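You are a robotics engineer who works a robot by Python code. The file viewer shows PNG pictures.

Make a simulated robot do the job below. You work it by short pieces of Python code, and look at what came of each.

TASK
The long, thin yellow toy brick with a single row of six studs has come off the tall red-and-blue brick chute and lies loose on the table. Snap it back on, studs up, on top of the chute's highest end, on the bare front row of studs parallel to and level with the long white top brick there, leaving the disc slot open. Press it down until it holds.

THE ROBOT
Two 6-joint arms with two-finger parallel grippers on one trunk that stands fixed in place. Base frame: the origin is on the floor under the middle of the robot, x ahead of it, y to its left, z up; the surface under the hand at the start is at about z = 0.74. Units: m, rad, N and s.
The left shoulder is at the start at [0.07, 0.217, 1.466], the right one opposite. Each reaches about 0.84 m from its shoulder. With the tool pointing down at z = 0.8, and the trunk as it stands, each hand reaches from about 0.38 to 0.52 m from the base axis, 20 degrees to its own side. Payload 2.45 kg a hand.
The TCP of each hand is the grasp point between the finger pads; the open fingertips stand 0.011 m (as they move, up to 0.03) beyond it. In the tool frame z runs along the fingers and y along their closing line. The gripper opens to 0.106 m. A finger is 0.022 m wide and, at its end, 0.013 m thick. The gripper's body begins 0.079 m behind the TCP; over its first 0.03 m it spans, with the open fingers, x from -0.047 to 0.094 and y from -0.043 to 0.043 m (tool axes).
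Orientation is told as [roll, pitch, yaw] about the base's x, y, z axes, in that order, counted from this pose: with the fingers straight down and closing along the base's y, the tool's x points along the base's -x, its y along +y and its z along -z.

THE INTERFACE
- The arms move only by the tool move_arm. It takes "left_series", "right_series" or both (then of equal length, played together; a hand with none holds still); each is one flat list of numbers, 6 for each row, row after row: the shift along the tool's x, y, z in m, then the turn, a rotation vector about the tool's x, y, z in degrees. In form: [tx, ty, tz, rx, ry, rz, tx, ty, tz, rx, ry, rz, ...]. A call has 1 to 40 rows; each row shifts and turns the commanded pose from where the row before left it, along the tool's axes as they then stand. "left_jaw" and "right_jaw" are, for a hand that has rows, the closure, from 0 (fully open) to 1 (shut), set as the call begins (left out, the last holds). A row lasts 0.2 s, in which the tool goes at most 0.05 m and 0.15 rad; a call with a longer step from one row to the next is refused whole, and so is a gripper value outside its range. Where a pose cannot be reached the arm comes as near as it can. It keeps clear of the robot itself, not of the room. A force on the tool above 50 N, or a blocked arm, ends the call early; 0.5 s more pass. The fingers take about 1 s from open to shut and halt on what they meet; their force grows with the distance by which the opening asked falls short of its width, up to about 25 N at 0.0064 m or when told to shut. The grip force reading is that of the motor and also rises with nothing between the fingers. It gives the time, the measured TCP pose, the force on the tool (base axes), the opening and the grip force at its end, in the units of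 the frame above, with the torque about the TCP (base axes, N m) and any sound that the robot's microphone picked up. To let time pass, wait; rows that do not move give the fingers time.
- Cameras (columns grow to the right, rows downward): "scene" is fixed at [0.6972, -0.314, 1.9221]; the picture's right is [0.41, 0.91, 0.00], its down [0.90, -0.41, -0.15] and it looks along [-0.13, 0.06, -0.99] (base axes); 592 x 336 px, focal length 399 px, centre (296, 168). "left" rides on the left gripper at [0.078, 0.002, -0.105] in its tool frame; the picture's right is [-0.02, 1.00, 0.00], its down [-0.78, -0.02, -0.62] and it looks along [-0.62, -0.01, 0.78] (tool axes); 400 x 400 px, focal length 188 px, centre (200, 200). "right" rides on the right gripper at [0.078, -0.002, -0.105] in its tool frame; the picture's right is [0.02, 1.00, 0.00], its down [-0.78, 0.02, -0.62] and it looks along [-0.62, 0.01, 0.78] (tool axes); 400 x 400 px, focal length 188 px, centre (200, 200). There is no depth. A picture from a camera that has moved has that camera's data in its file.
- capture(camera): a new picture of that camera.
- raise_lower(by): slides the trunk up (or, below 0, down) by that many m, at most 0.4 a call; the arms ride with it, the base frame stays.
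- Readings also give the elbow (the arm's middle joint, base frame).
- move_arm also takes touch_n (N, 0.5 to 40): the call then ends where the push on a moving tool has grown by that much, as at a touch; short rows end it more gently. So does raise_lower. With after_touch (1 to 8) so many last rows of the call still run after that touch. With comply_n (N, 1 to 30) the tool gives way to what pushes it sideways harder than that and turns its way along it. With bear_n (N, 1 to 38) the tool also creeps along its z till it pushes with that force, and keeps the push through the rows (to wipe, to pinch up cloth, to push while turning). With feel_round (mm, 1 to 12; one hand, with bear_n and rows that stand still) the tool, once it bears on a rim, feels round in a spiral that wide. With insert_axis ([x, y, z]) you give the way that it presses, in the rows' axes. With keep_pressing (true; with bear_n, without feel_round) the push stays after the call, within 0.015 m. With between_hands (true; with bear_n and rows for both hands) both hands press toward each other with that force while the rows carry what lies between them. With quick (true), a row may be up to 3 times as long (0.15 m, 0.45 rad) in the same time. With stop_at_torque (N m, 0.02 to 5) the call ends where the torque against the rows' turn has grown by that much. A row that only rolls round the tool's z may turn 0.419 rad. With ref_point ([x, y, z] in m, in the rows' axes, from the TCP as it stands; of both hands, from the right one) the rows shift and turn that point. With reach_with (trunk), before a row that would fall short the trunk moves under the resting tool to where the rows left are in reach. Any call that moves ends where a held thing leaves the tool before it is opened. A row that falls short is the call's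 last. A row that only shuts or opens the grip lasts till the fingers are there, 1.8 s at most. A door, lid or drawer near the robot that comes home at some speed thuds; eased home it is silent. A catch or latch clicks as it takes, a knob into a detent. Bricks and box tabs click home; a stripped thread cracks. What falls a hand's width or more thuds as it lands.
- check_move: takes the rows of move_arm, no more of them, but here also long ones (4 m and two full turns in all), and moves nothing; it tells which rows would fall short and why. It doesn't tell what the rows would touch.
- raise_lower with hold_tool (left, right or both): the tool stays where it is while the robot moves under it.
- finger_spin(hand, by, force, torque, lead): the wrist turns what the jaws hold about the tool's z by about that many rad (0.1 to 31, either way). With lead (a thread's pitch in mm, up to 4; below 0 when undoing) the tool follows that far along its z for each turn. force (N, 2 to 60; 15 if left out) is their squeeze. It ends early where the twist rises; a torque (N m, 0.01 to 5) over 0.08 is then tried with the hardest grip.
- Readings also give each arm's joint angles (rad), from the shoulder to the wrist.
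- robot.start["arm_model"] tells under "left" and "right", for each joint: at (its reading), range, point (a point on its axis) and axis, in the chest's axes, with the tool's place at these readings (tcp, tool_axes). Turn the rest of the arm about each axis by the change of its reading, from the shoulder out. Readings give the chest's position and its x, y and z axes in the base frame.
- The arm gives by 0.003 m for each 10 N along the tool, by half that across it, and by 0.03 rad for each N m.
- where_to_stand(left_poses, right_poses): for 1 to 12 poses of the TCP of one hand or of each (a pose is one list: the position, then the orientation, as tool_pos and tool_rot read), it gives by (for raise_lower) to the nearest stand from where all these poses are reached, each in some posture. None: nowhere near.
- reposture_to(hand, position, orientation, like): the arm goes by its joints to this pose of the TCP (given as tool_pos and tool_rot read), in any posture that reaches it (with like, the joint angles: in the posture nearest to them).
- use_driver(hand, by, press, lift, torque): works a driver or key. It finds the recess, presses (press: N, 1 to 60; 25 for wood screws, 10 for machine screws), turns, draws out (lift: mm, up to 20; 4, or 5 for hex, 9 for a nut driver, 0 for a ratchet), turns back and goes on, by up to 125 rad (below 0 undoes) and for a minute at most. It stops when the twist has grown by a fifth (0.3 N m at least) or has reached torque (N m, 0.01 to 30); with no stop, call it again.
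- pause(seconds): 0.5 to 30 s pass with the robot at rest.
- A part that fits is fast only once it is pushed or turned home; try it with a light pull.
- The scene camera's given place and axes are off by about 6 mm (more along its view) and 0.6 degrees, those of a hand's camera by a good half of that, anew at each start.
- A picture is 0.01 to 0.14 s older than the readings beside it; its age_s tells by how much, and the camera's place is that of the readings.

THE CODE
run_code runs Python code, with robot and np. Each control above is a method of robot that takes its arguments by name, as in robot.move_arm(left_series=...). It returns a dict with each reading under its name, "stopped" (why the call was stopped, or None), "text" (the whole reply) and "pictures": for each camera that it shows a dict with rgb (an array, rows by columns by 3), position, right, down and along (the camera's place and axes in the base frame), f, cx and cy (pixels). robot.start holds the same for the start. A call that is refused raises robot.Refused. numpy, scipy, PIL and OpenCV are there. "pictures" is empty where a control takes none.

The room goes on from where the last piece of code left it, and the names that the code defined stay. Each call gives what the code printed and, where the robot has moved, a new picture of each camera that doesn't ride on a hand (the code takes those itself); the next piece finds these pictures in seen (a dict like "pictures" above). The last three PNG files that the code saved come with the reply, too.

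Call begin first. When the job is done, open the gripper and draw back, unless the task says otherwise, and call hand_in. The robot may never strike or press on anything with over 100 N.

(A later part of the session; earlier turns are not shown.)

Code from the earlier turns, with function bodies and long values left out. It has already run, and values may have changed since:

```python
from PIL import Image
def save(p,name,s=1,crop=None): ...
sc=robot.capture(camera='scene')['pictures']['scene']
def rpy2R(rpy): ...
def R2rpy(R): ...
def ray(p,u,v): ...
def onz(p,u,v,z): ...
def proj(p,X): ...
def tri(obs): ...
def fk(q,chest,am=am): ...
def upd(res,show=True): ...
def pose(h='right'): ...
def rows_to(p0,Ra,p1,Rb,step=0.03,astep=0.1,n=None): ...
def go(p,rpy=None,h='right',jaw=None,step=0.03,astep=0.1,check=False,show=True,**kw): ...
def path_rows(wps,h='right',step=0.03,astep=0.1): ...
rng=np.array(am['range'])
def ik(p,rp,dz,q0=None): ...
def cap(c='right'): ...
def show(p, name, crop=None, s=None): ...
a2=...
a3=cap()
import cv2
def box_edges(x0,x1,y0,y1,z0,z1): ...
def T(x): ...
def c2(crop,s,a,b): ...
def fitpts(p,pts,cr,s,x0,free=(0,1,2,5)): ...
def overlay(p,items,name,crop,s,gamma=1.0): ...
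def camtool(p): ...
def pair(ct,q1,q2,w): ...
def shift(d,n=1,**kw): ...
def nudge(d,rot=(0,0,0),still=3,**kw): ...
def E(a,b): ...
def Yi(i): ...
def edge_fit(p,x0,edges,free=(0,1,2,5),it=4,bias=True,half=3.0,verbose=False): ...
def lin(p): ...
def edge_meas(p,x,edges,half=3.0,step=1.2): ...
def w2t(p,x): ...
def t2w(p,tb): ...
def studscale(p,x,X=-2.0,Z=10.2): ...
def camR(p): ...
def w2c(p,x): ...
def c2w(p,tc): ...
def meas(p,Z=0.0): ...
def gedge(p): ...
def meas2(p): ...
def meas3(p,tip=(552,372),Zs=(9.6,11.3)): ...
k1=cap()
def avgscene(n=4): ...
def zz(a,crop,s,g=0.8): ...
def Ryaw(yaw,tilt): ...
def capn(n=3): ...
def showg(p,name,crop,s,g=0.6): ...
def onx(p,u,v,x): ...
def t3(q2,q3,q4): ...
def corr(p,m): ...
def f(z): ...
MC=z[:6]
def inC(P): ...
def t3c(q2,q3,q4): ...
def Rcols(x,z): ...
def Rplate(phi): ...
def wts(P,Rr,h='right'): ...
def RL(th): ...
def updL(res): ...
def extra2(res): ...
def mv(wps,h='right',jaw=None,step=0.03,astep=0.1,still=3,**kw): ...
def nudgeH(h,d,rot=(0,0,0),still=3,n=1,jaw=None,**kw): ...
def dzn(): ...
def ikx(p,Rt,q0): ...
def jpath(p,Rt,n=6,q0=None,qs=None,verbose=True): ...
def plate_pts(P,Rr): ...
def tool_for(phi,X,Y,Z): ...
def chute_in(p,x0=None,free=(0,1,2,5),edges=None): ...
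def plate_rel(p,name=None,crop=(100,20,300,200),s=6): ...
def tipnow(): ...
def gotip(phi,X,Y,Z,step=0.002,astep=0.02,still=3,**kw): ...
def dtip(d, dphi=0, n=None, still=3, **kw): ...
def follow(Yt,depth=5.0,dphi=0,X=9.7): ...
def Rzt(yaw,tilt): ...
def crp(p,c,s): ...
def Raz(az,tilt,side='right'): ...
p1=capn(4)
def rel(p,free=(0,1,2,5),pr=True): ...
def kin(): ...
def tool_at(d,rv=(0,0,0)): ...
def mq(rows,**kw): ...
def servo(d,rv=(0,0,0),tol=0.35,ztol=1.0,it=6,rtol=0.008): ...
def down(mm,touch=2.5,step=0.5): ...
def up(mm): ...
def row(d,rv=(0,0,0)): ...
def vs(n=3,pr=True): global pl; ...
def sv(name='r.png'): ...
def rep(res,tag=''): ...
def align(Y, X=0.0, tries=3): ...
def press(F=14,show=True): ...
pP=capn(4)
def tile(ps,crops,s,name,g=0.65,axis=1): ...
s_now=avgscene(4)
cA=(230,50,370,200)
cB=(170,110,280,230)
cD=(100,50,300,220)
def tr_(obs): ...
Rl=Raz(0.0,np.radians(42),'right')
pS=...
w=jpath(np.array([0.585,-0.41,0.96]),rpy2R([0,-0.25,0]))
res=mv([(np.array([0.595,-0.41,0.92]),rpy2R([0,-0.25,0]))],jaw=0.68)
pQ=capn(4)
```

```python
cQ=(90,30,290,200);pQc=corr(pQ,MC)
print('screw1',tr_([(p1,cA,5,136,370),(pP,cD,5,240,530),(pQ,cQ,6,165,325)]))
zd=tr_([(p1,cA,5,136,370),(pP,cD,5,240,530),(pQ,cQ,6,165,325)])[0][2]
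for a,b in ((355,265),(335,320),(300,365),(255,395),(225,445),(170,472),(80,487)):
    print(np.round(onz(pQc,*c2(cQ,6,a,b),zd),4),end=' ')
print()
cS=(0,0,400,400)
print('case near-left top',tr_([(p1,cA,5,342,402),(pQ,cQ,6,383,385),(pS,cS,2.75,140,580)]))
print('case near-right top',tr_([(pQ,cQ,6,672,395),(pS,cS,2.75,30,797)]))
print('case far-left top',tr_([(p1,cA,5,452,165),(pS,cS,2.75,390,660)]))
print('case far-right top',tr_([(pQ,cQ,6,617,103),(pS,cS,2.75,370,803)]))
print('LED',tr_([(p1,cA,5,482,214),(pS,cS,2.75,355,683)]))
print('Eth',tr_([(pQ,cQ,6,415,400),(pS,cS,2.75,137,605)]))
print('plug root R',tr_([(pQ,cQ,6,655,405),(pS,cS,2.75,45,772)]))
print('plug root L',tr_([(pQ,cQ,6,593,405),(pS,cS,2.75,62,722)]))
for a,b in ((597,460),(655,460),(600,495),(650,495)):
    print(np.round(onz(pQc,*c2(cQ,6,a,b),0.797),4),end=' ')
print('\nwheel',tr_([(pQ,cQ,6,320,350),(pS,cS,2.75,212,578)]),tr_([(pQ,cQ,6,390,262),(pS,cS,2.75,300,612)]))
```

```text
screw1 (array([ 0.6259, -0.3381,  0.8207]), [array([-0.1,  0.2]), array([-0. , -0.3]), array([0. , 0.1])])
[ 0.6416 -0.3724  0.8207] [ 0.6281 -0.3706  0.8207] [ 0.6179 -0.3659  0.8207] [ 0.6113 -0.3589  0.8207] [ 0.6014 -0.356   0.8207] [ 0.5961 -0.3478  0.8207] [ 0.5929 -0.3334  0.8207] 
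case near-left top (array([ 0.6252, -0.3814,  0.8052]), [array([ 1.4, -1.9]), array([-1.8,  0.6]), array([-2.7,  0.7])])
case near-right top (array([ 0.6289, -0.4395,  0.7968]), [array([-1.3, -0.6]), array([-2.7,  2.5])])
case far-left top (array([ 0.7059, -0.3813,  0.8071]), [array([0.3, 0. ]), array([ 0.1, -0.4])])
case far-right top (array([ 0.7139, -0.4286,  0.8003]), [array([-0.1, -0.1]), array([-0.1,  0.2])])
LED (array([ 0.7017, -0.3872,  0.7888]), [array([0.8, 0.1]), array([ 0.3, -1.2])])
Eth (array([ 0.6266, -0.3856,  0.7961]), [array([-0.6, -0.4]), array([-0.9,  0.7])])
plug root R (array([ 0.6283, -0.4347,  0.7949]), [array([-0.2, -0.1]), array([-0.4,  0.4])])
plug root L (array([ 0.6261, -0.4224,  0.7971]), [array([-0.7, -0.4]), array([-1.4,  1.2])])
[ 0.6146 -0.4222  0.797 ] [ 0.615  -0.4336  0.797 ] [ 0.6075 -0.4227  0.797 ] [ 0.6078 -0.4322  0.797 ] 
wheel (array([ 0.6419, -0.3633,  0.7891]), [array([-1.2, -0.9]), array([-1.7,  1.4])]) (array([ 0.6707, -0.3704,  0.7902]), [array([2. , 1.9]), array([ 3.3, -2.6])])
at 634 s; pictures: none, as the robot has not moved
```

```python
RP=rpy2R([0,-0.11,0.08]);tipP=np.array([0.6125,-0.4288,0.787]);PP=tipP-0.030*RP[:,2];print(PP)
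res=mv([(PP+[-0.01,0.008,0.075],rpy2R([0,-0.2,0.05])),(PP+[-0.003,0.002,0.03],RP)],step=0.01,jaw=0.735,touch_n=3)
p=capn(4);showg(p,'r.png',(110,70,290,220),6,0.55)
pc=corr(p,MC)
for X in ([0.626,-0.4224,0.797],[0.628,-0.4347,0.797],[0.6075,-0.4227,0.797]):
    u,v=proj(pc,np.array(X));print(round((290-u)*6),round((220-v)*6))
```

```text
[ 0.6092 -0.4291  0.8168]
t 638.2 stop None pos [0.6083, -0.4286, 0.8472] rot [0.002, -0.119, 0.081] F [0.6, 0.5, 0.0] T [0.01, 0.03, -0.01] w 0.0275 gf 0.1 {}
514 311
592 308
500 415
at 638 s; pictures: scene, r.png
```

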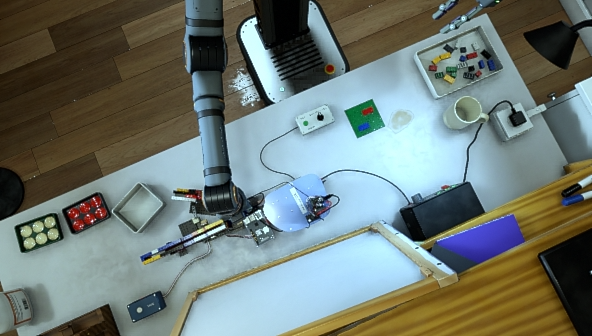

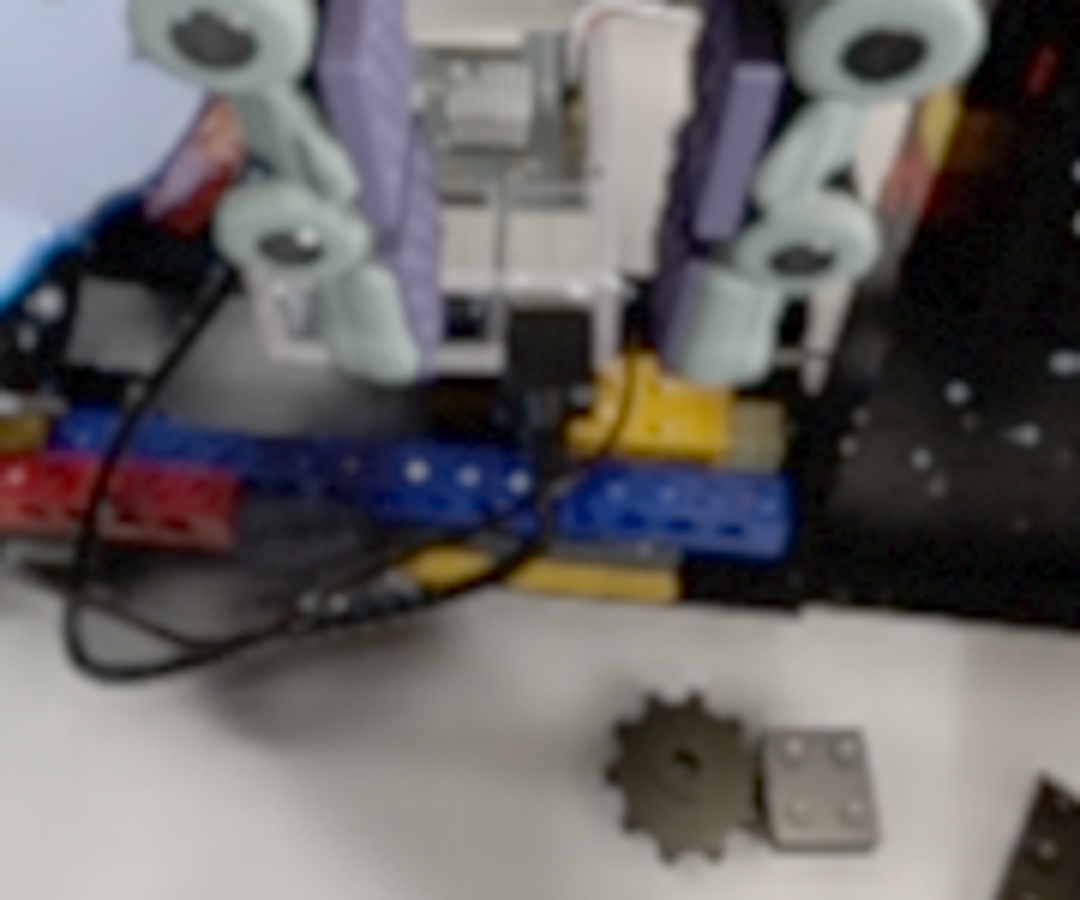

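```python
def rowR(d,rv=(0,0,0),Rm=None):
    Rm=pose()[1] if Rm is None else Rm
    return list(Rm.T@np.array(d,float)/1000)+list(np.degrees(Rm.T@np.array(rv,float)))
res=mq(rowR((0.05,0,-1.5))*20+[0.]*12,touch_n=2.0);rep(res)
res=mq([0.]*18);rep(res)
p=capn(4);showg(p,'r.png',(110,100,290,250),6,0.5)
```

```text
t 642.9 stop  pos [0.6107, -0.4283, 0.8166] F [-0.8, -0.3, 0.6] mean [-0.17, -0.19, 0.03] T [0.0, 0.0, -0.03] w 0.0275 gf 0.0
 t 643.5 stop  pos [0.611, -0.4279, 0.8166] F [-0.6, -0.7, -0.2] mean [-0.32, -0.16, -0.24] T [0.01, -0.01, 0.01] w 0.0275 gf 0.0
at 644 s; pictures: scene, r.png
```

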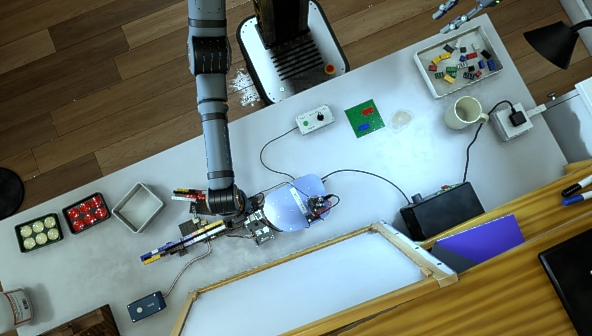

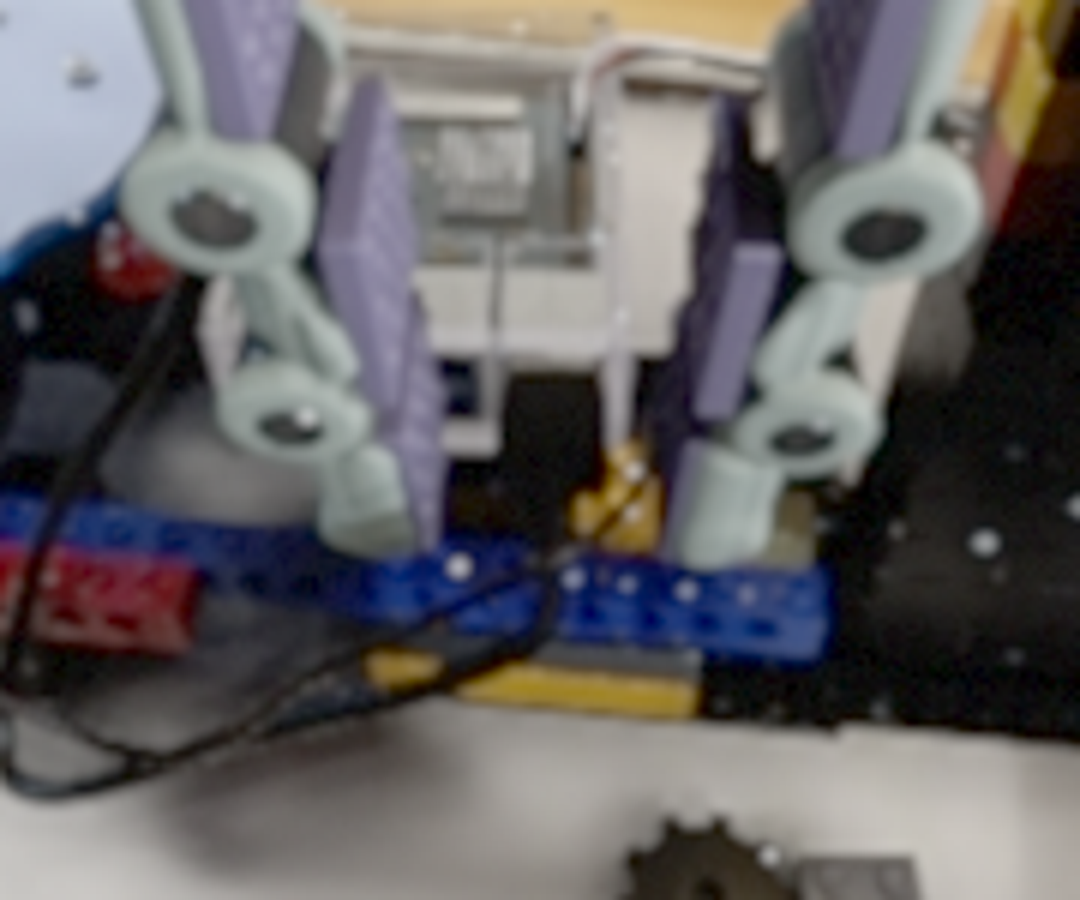

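```python
ims=[]
for j in (0.855,0.895,0.925):
    res=mq([0.]*24,right_jaw=j);rep(res,str(j))
    p=capn(2);showg(p,'/tmp/t.png',(150,130,260,220),5,0.5);ims.append(np.array(Image.open('/tmp/t.png')))
    if res['right_grip_force']>6: break
Image.fromarray(np.concatenate(ims,1)).save('r.png')
```

```text
0.855 t 644.7 stop  pos [0.6112, -0.4287, 0.8162] F [-0.5, -1.0, 0.1] mean [0.25, -0.32, -0.42] T [-0.04, 0.0, 0.01] w 0.017 gf 2.9
0.895 t 647.7 stop stopped in row 4 (right hand): the held thing left the tool; the comma pos [0.6114, -0.4286, 0.8173] F [-0.7, -0.5, 0.2] mean [1.11, -0.41, -0.44] T [-0.02, 0.02, 0.01] w 0.0157 gf 12.3
at 648 s; pictures: scene, t.png, r.png
```

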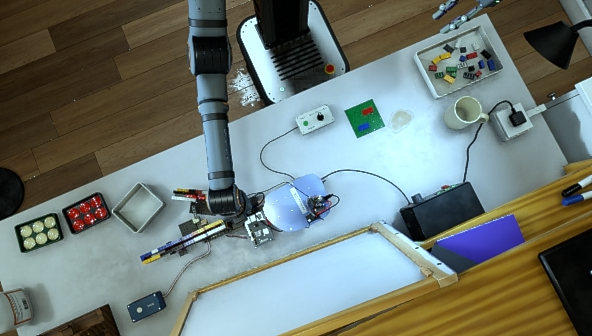

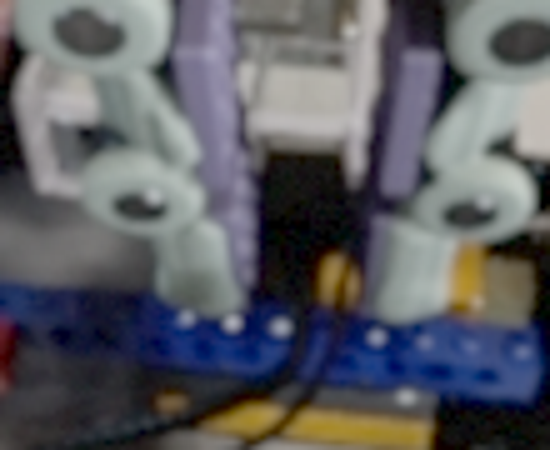

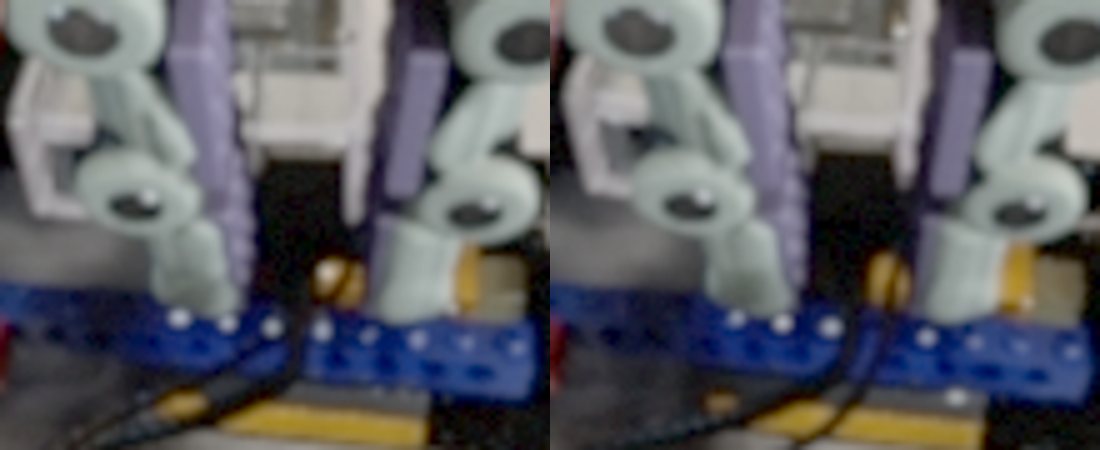

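```python
print(res['text'])
pT=capn(4);showg(pT,'r.png',(110,100,290,270),6,0.5)
s_now2=avgscene(4)
a=s_now.astype('uint8')[190:260,220:300];b=s_now2.astype('uint8')[190:260,220:300]
Image.fromarray(np.concatenate([a,b],1)).resize((160*9,70*9),Image.BICUBIC).save('r1.png')
```

```text
time_s: 647.7
left_tool_pos: [0.3991, 0.2402, 1.0239]
left_tool_rot: [0.006, 0.613, 1.57]
left_contact_force: [0.3, 0.1, 0.6]
left_mean force: [0.13, 0.07, 0.13]
left_ft_torque: [0.01, -0.02, 0.02]
left_grip_width: 0.029
left_grip_force: 0.1
left_joint angles: [0.037, 1.11, 0.0, 2.086, 1.719, -1.525, 2.098]
left_elbow: [0.1031, 0.484, 1.1326]
right_tool_pos: [0.6114, -0.4286, 0.8173]
right_tool_rot: [0.003, -0.114, 0.084]
right_contact_force: [-0.7, -0.5, 0.2]
right_mean force: [1.11, -0.41, -0.44]
right_ft_torque: [-0.02, 0.02, 0.01]
right_grip_width: 0.0157
right_grip_force: 12.3
right_joint angles: [0.75, 0.391, 0.0, 0.714, 0.33, -1.398, -0.38]
right_elbow: [0.2803, -0.331, 1.0833]
right joints allow a turn about the tool's z of: [3.316, -2.618]
trunk travel left (down, up): [-0.737, 0.203]
chest position: [0.0031, -0.0004, 1.2628]
chest axes: [[1.0, 0.0, -0.0027], [0.0, 1.0, -0.0002], [0.0027, 0.0002, 1.0]]
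stopped in row 4 (right hand): the held thing left the tool; the commanded pose is now the measured one
at 649 s; pictures: r.png, r1.png
```

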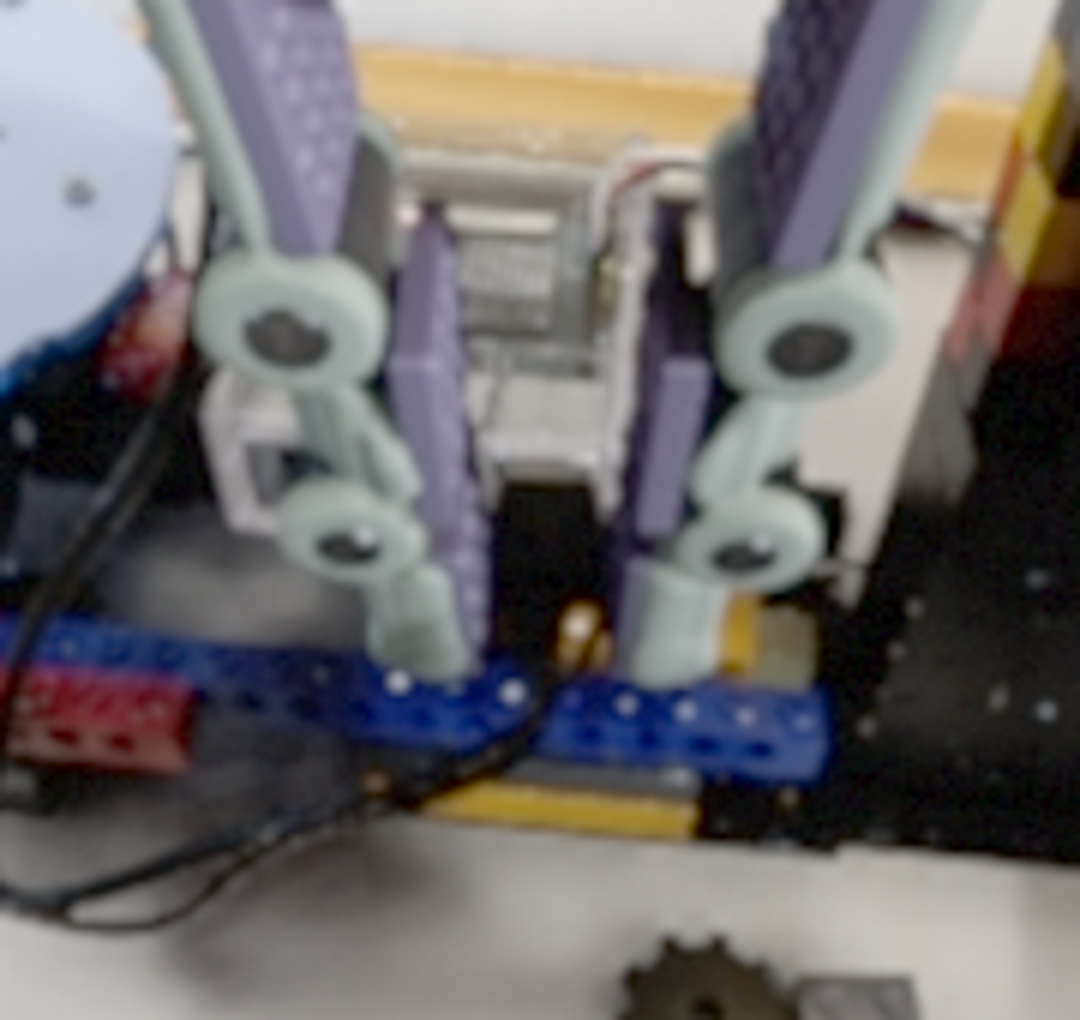

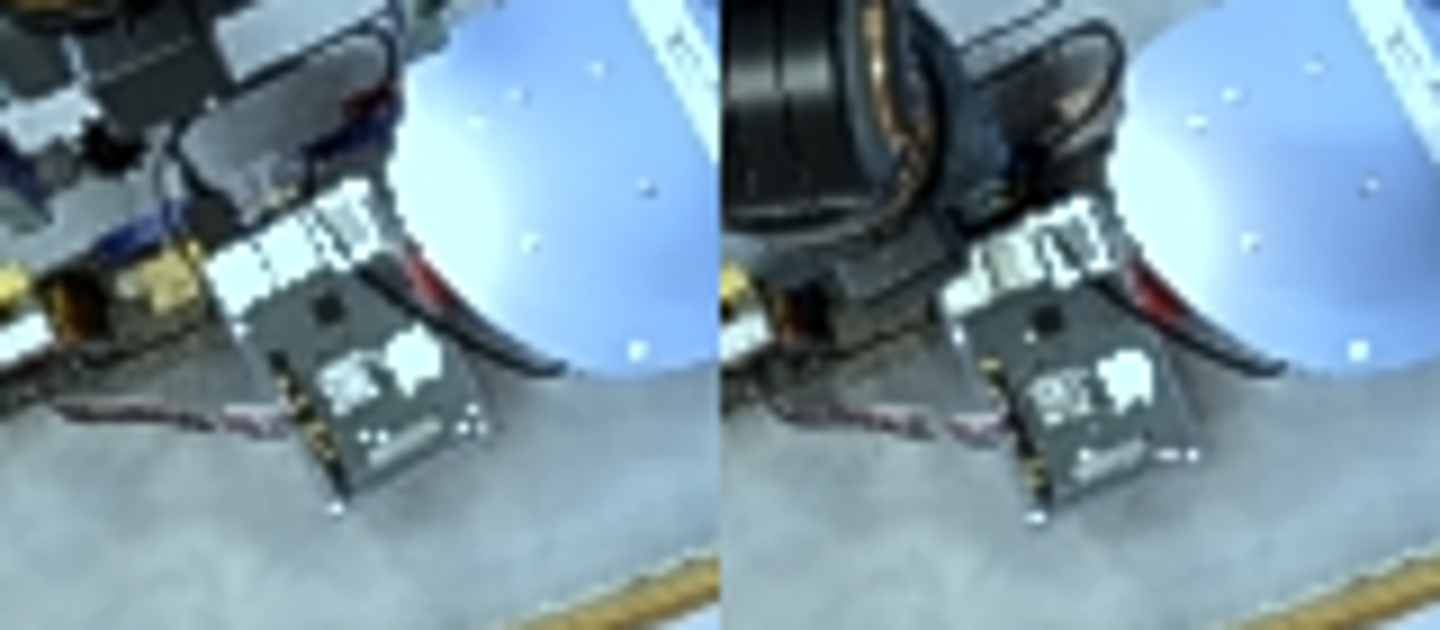

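```python
res=mq(rowR((-1.0,0.1,0))*8+[0.]*18,touch_n=3.0);rep(res)
pT2=capn(4);showg(pT2,'r.png',(110,100,290,270),6,0.5)
s_now3=avgscene(4)
a=s_now2.astype('uint8')[190:260,220:300];b=s_now3.astype('uint8')[190:260,220:300]
Image.fromarray(np.concatenate([a,b],1)).resize((160*9,70*9),Image.BICUBIC).save('r1.png')
```

```text
t 650.8 stop stopped in row 8 (right hand): the force on the tool changed by as muc pos [0.605, -0.4276, 0.8169] F [1.0, -0.7, 0.8] mean None T [0.0, -0.03, -0.04] w 0.0157 gf 14.6
at 651 s; pictures: scene, r.png, r1.png
```

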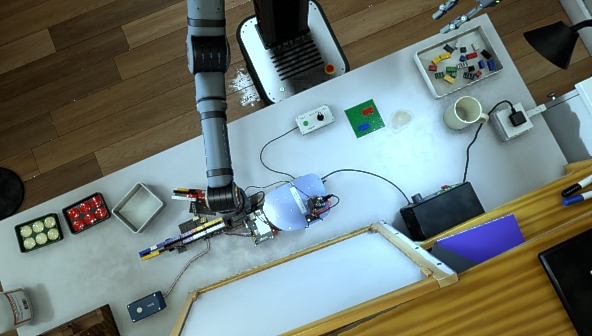

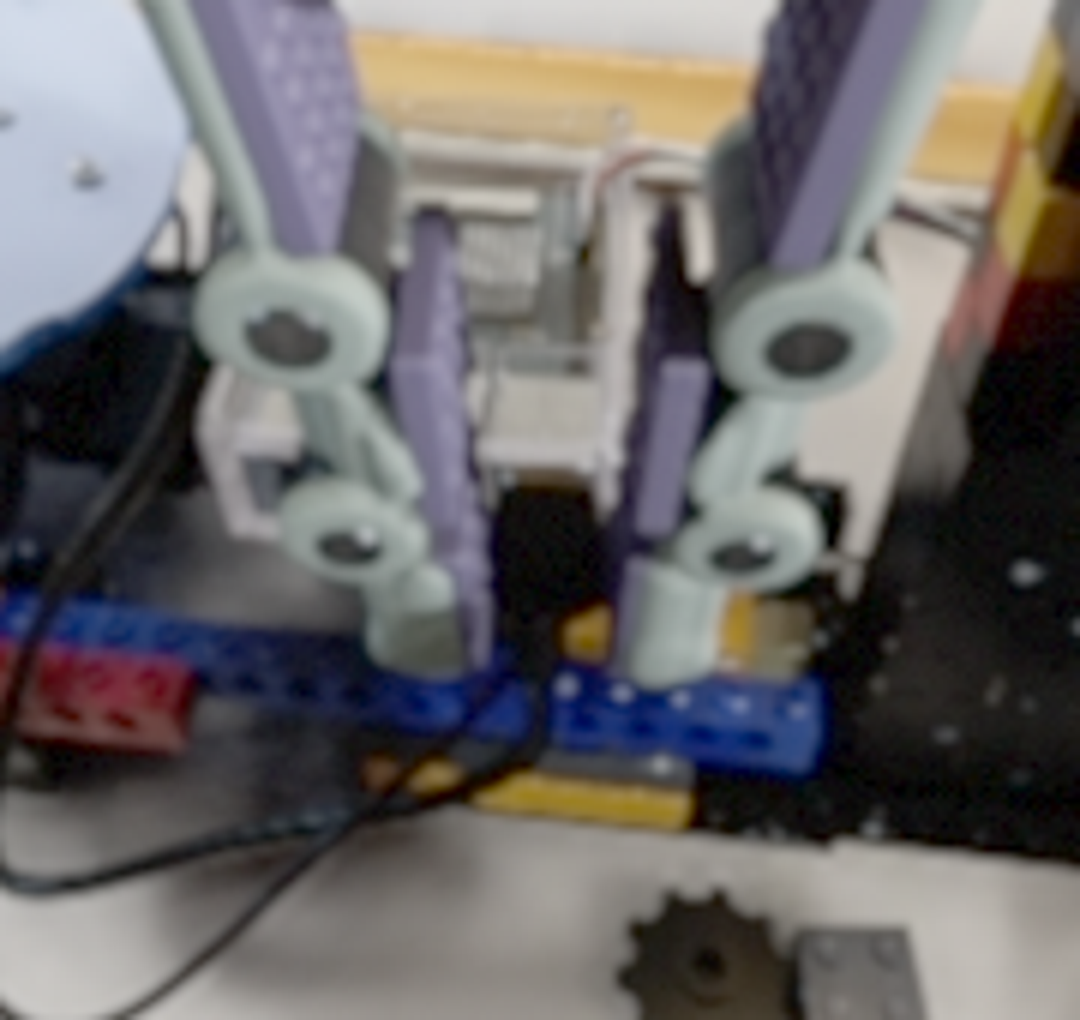

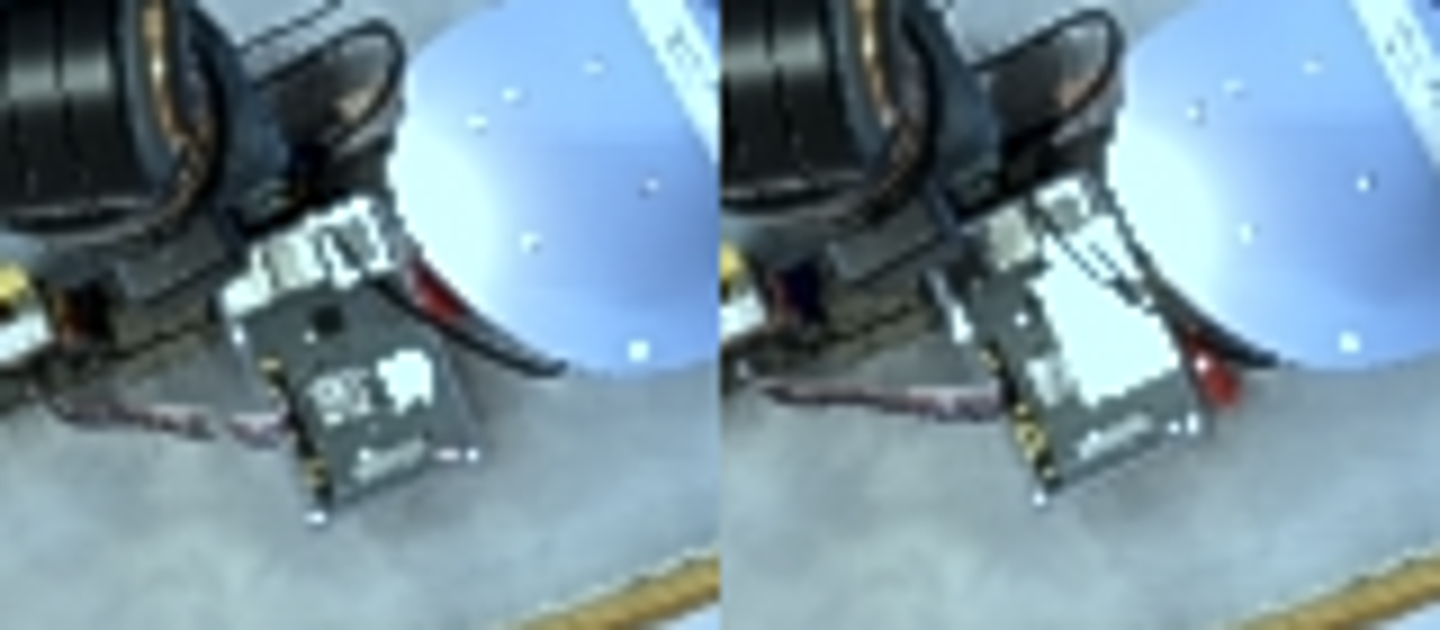

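```python
res=robot.pause(seconds=1.5);upd(res,False);rep(res)
s4=avgscene(6)
def scz(ims,box,s,name,g=1.0):
    a=np.concatenate([np.asarray(i).astype(float)[box[1]:box[3],box[0]:box[2]] for i in ims],1)
    a=(255*(a/255)**g).astype('uint8');Image.fromarray(a).resize((a.shape[1]*s,a.shape[0]*s),Image.BICUBIC).save(name)
scz([sc['rgb'],s_now,s4],(245,200,295,255),10,'r1.png')
scz([sc['rgb'],s4],(120,160,350,290),3,'r2.png')
pT3=capn(4);showg(pT3,'r.png',(150,130,400,330),5,0.5)
```

```text
t 652.7 stop  pos [0.6052, -0.4272, 0.817] F [-0.6, -0.6, 1.2] mean [-0.29, -0.28, 0.71] T [-0.03, -0.02, 0.0] w 0.0157 gf 14.6
at 653 s; pictures: scene, r1.png, r2.png, r.png
```

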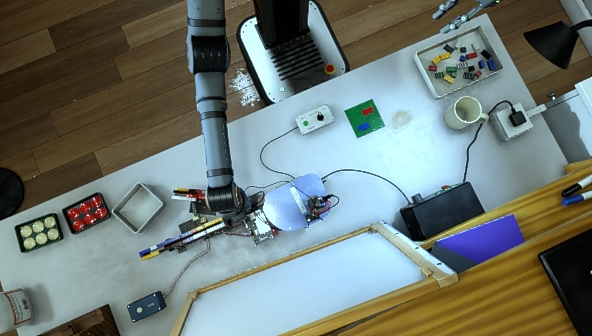

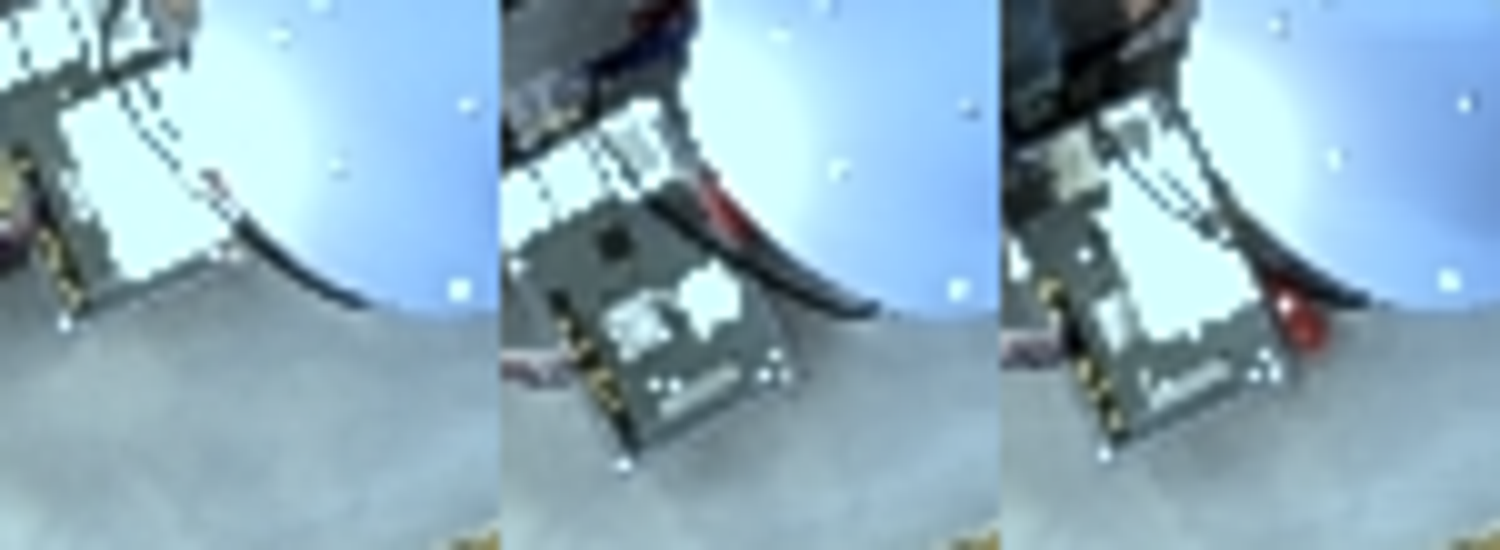

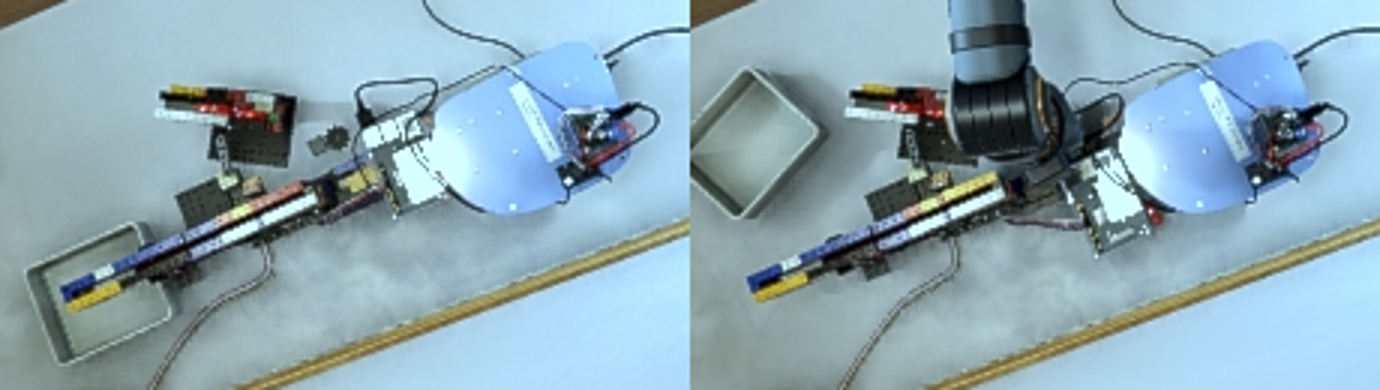

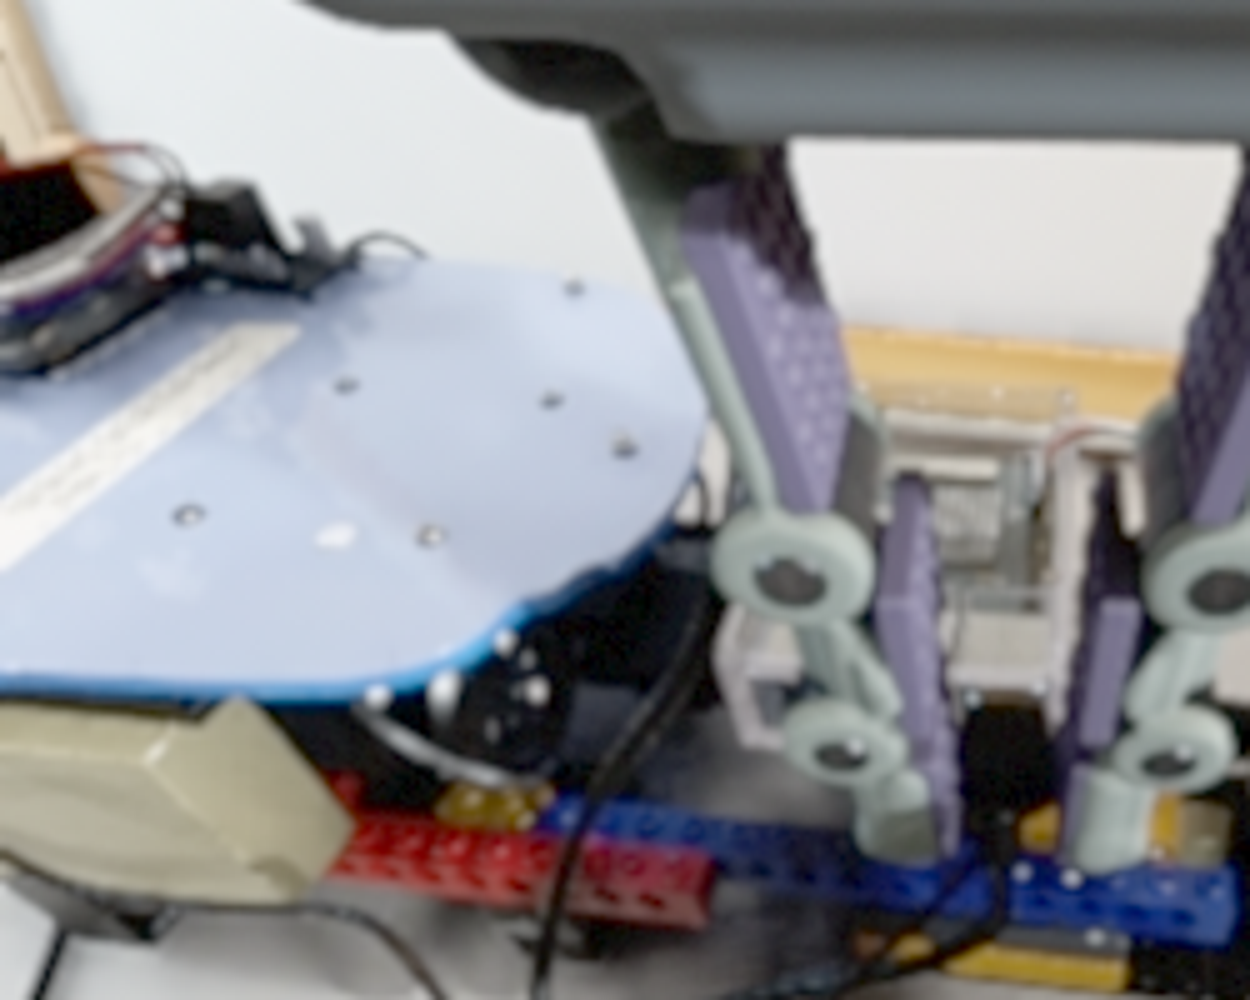

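```python
scz([sc['rgb'],s_now,s4],(258,212,286,244),16,'r1.png',0.8)
# scene calibration from screw1 (triangulated) and LED
def sxy(u,v,z): return onz(sc,u,v,z)
print('screw1 proj',proj(sc,np.array([0.6259,-0.3381,0.8207])))
print('screws', [np.round(proj(sc,tr_(o)[0]),1) for o in ([(p1,cA,5,274,276),(pP,cD,5,343,439),(pQ,cQ,6,0,0)][:2],[(p1,cA,5,252,118),(pP,cD,5,257,279)],[(p1,cA,5,226,233),(pP,cD,5,276,397)])])
scz([s_now],(255,190,305,240),14,'r2.png',1.5)
ims=[]
for p_,c in ((a3,(280,105,325,155)),(p1,(280,110,325,160)),(pS,(265,155,335,205))):
    showg(p_,'/tmp/t.png',c,10,0.55);ims.append(np.array(Image.open('/tmp/t.png')))
Image.fromarray(np.concatenate(ims,1)).save('r0.png')
```

```text
screw1 proj [277.3001 206.3386]
screws [array([274.6, 218.2]), array([295.7, 232.1]), array([283.6, 219.7])]
at 653 s; pictures: r2.png, t.png, r0.png
```

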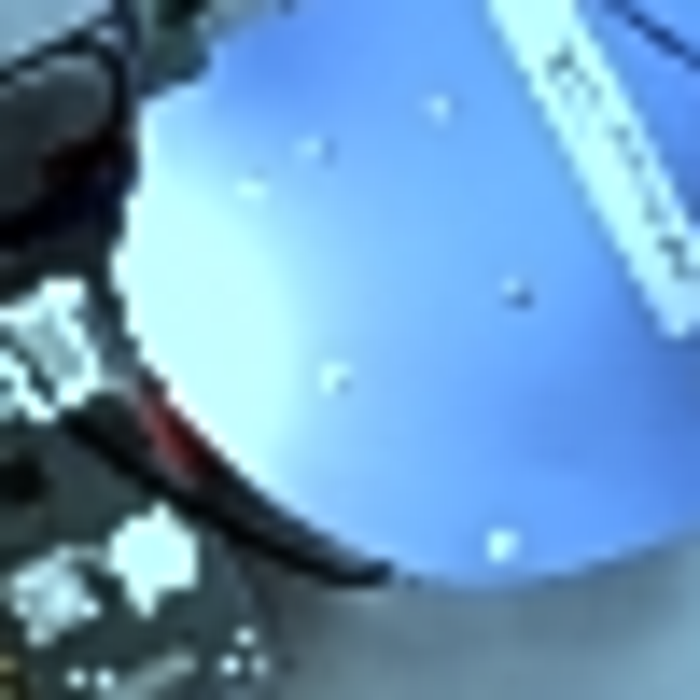

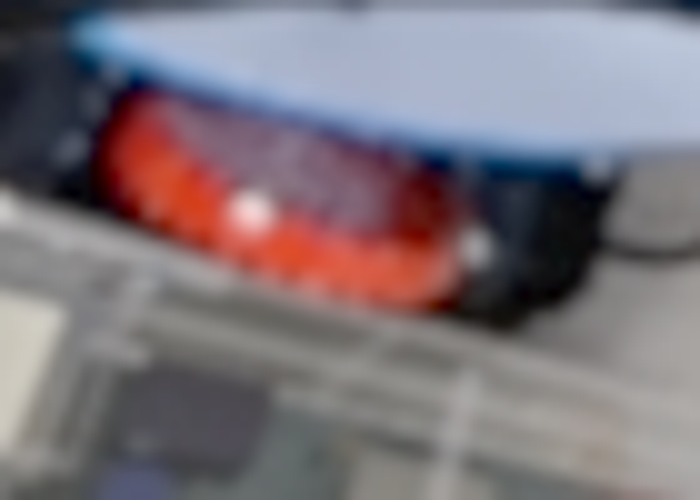

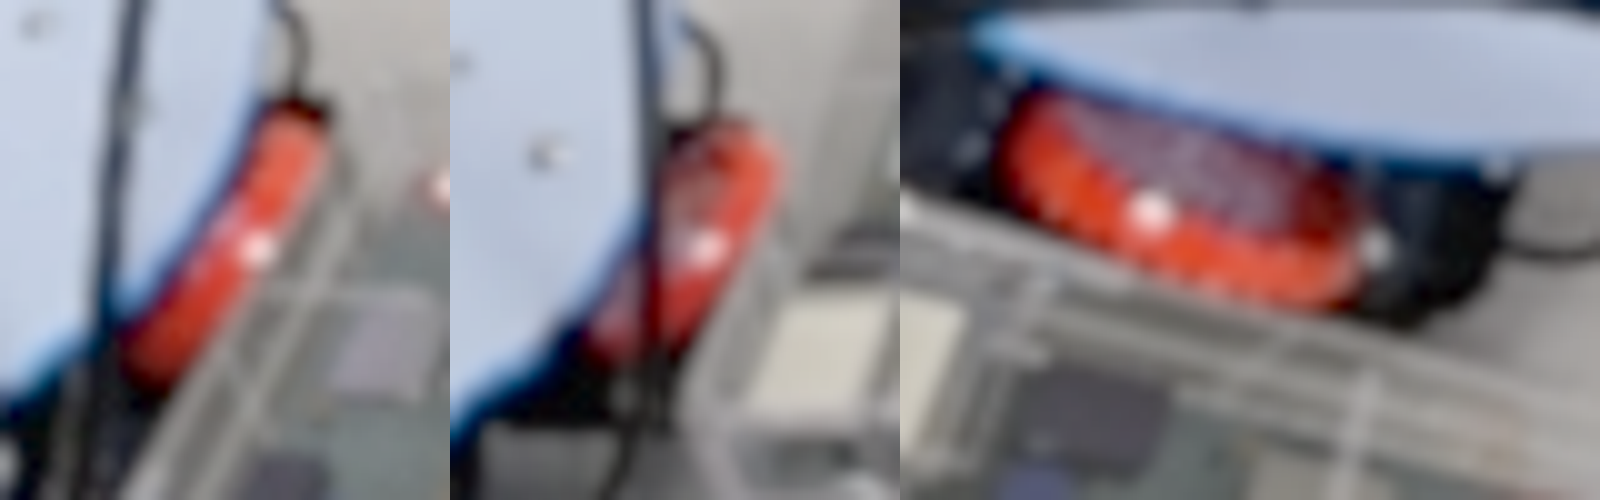

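```python
def gray(a): return np.asarray(a).astype(np.float32).mean(2)
def shift(a,b,box):
    A=gray(a)[box[1]:box[3],box[0]:box[2]];B=gray(b)[box[1]:box[3],box[0]:box[2]]
    M=np.eye(2,3,dtype=np.float32)
    try:
        _,M=cv2.findTransformECC(A,B,M,cv2.MOTION_TRANSLATION,(3,100,1e-5),None,3)
    except Exception as e: return None
    du,dv=M[:,2];return np.round(np.array([0.41*du+0.9*dv,0.91*du-0.41*dv])*2.7,1)
bxE=(134,238,178,270)
print('end vs start',shift(s_now,s4,bxE))
prev=s4
for i in range(2):
    res=mq(rowR((-0.8,0,0))*5+[0.]*18,touch_n=2.0);rep(res)
    s5=avgscene(2);sh=shift(prev,s5,bxE);print('  chute end moved',sh);prev=s5
    if res['stopped'] or sh is None or np.abs(sh).max()>1: break
p=capn(3);showg(p,'r.png',(110,100,290,270),6,0.5)
scz([s4,s5],(235,195,295,255),10,'r1.png')
```

```text
end vs start [-10.3   1.2]
 t 654.1 stop stopped in row 5 (right hand): the force on the tool changed by as muc pos [0.6042, -0.4294, 0.8169] F [-0.4, -0.5, 0.0] mean None T [0.0, 0.05, 0.0] w 0.0157 gf 14.0
  chute end moved [-1.6  0.2]
at 654 s; pictures: scene, r.png, r1.png
```

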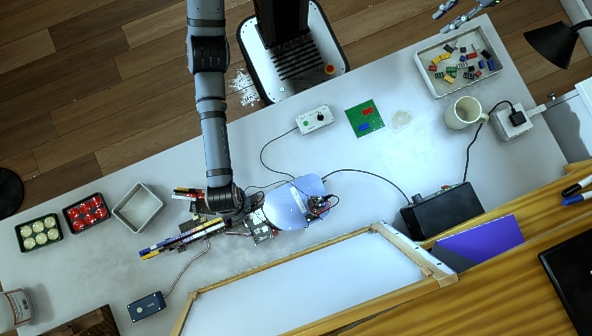

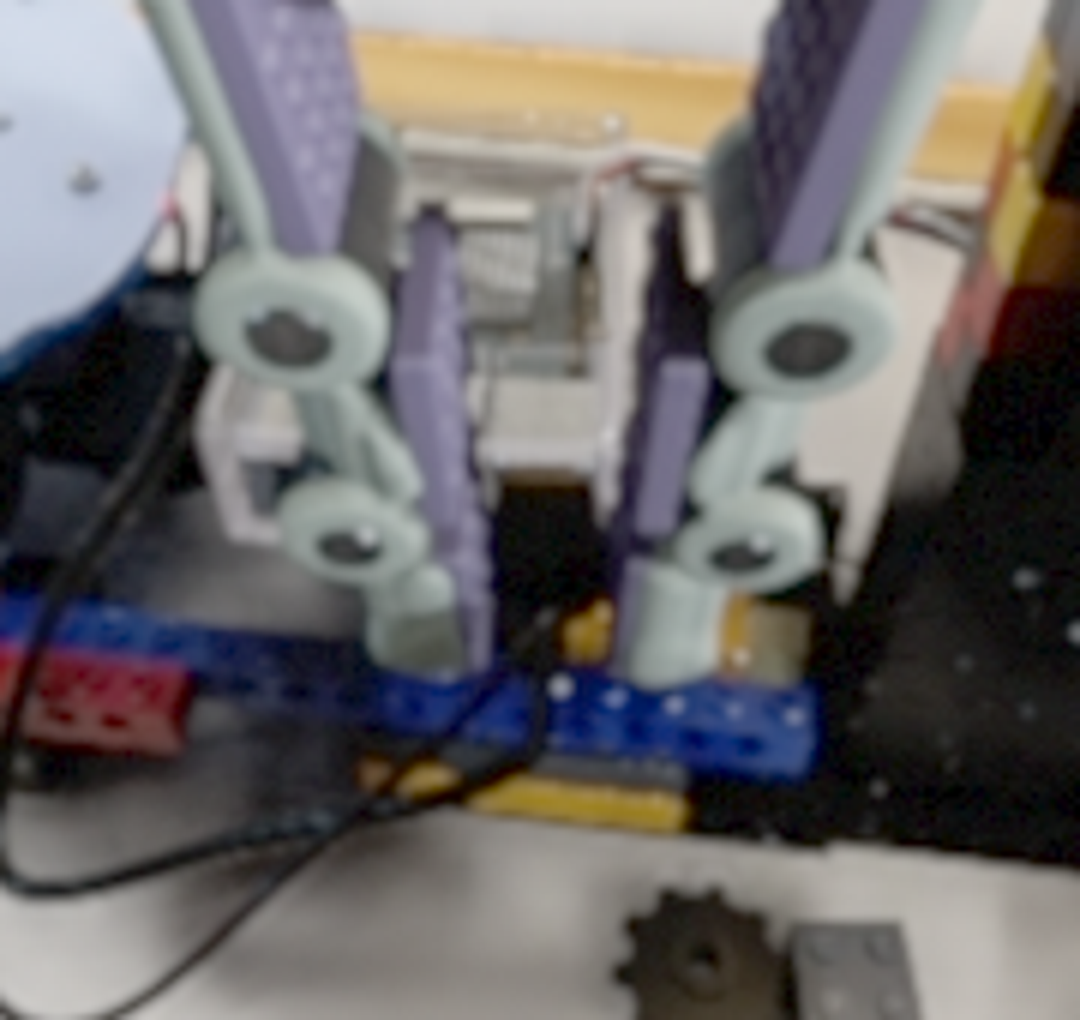

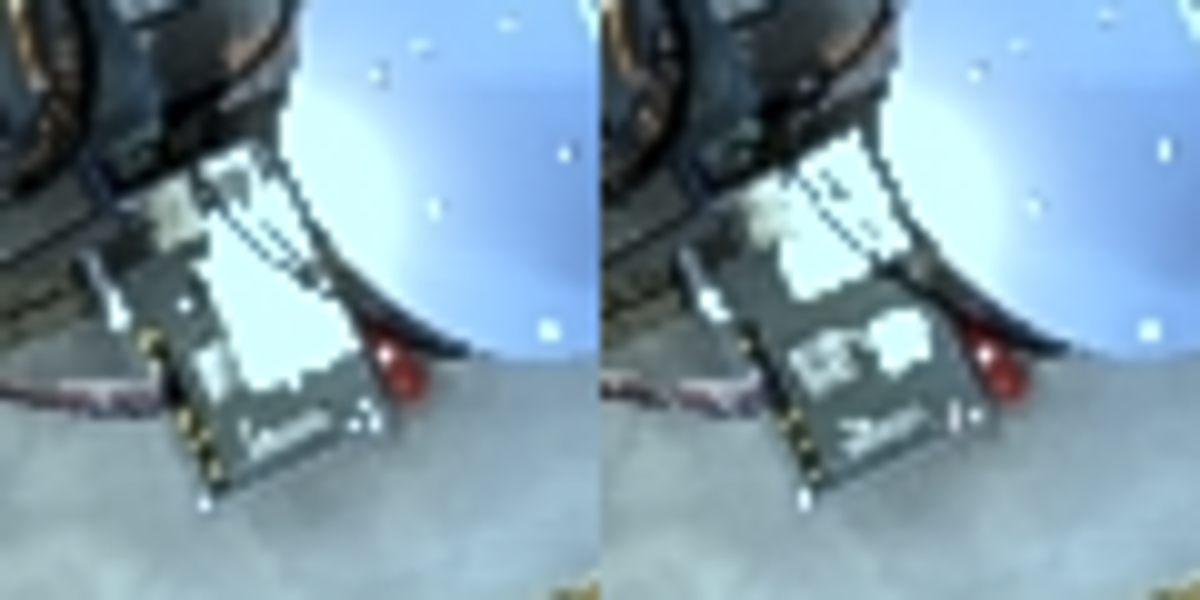

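```python
res=mq(rowR((1.0,0,0))+[0.]*18);rep(res)
res=mq([0.]*24,right_jaw=0.856);rep(res)
p=capn(3);showg(p,'r.png',(140,110,260,230),8,0.4)
s6=avgscene(2);scz([s5,s6],(235,195,295,255),10,'r1.png')
```

```text
t 655.0 stop  pos [0.6059, -0.4267, 0.8177] F [-1.7, 0.0, 0.0] mean [-1.04, 0.03, 0.47] T [0.01, 0.02, -0.02] w 0.0157 gf 13.5
 t 656.0 stop  pos [0.6045, -0.4276, 0.8177] F [-0.7, 0.3, -0.6] mean [-0.3, -0.09, 0.28] T [0.0, 0.02, -0.02] w 0.0161 gf 4.1
at 656 s; pictures: scene, r.png, r1.png
```

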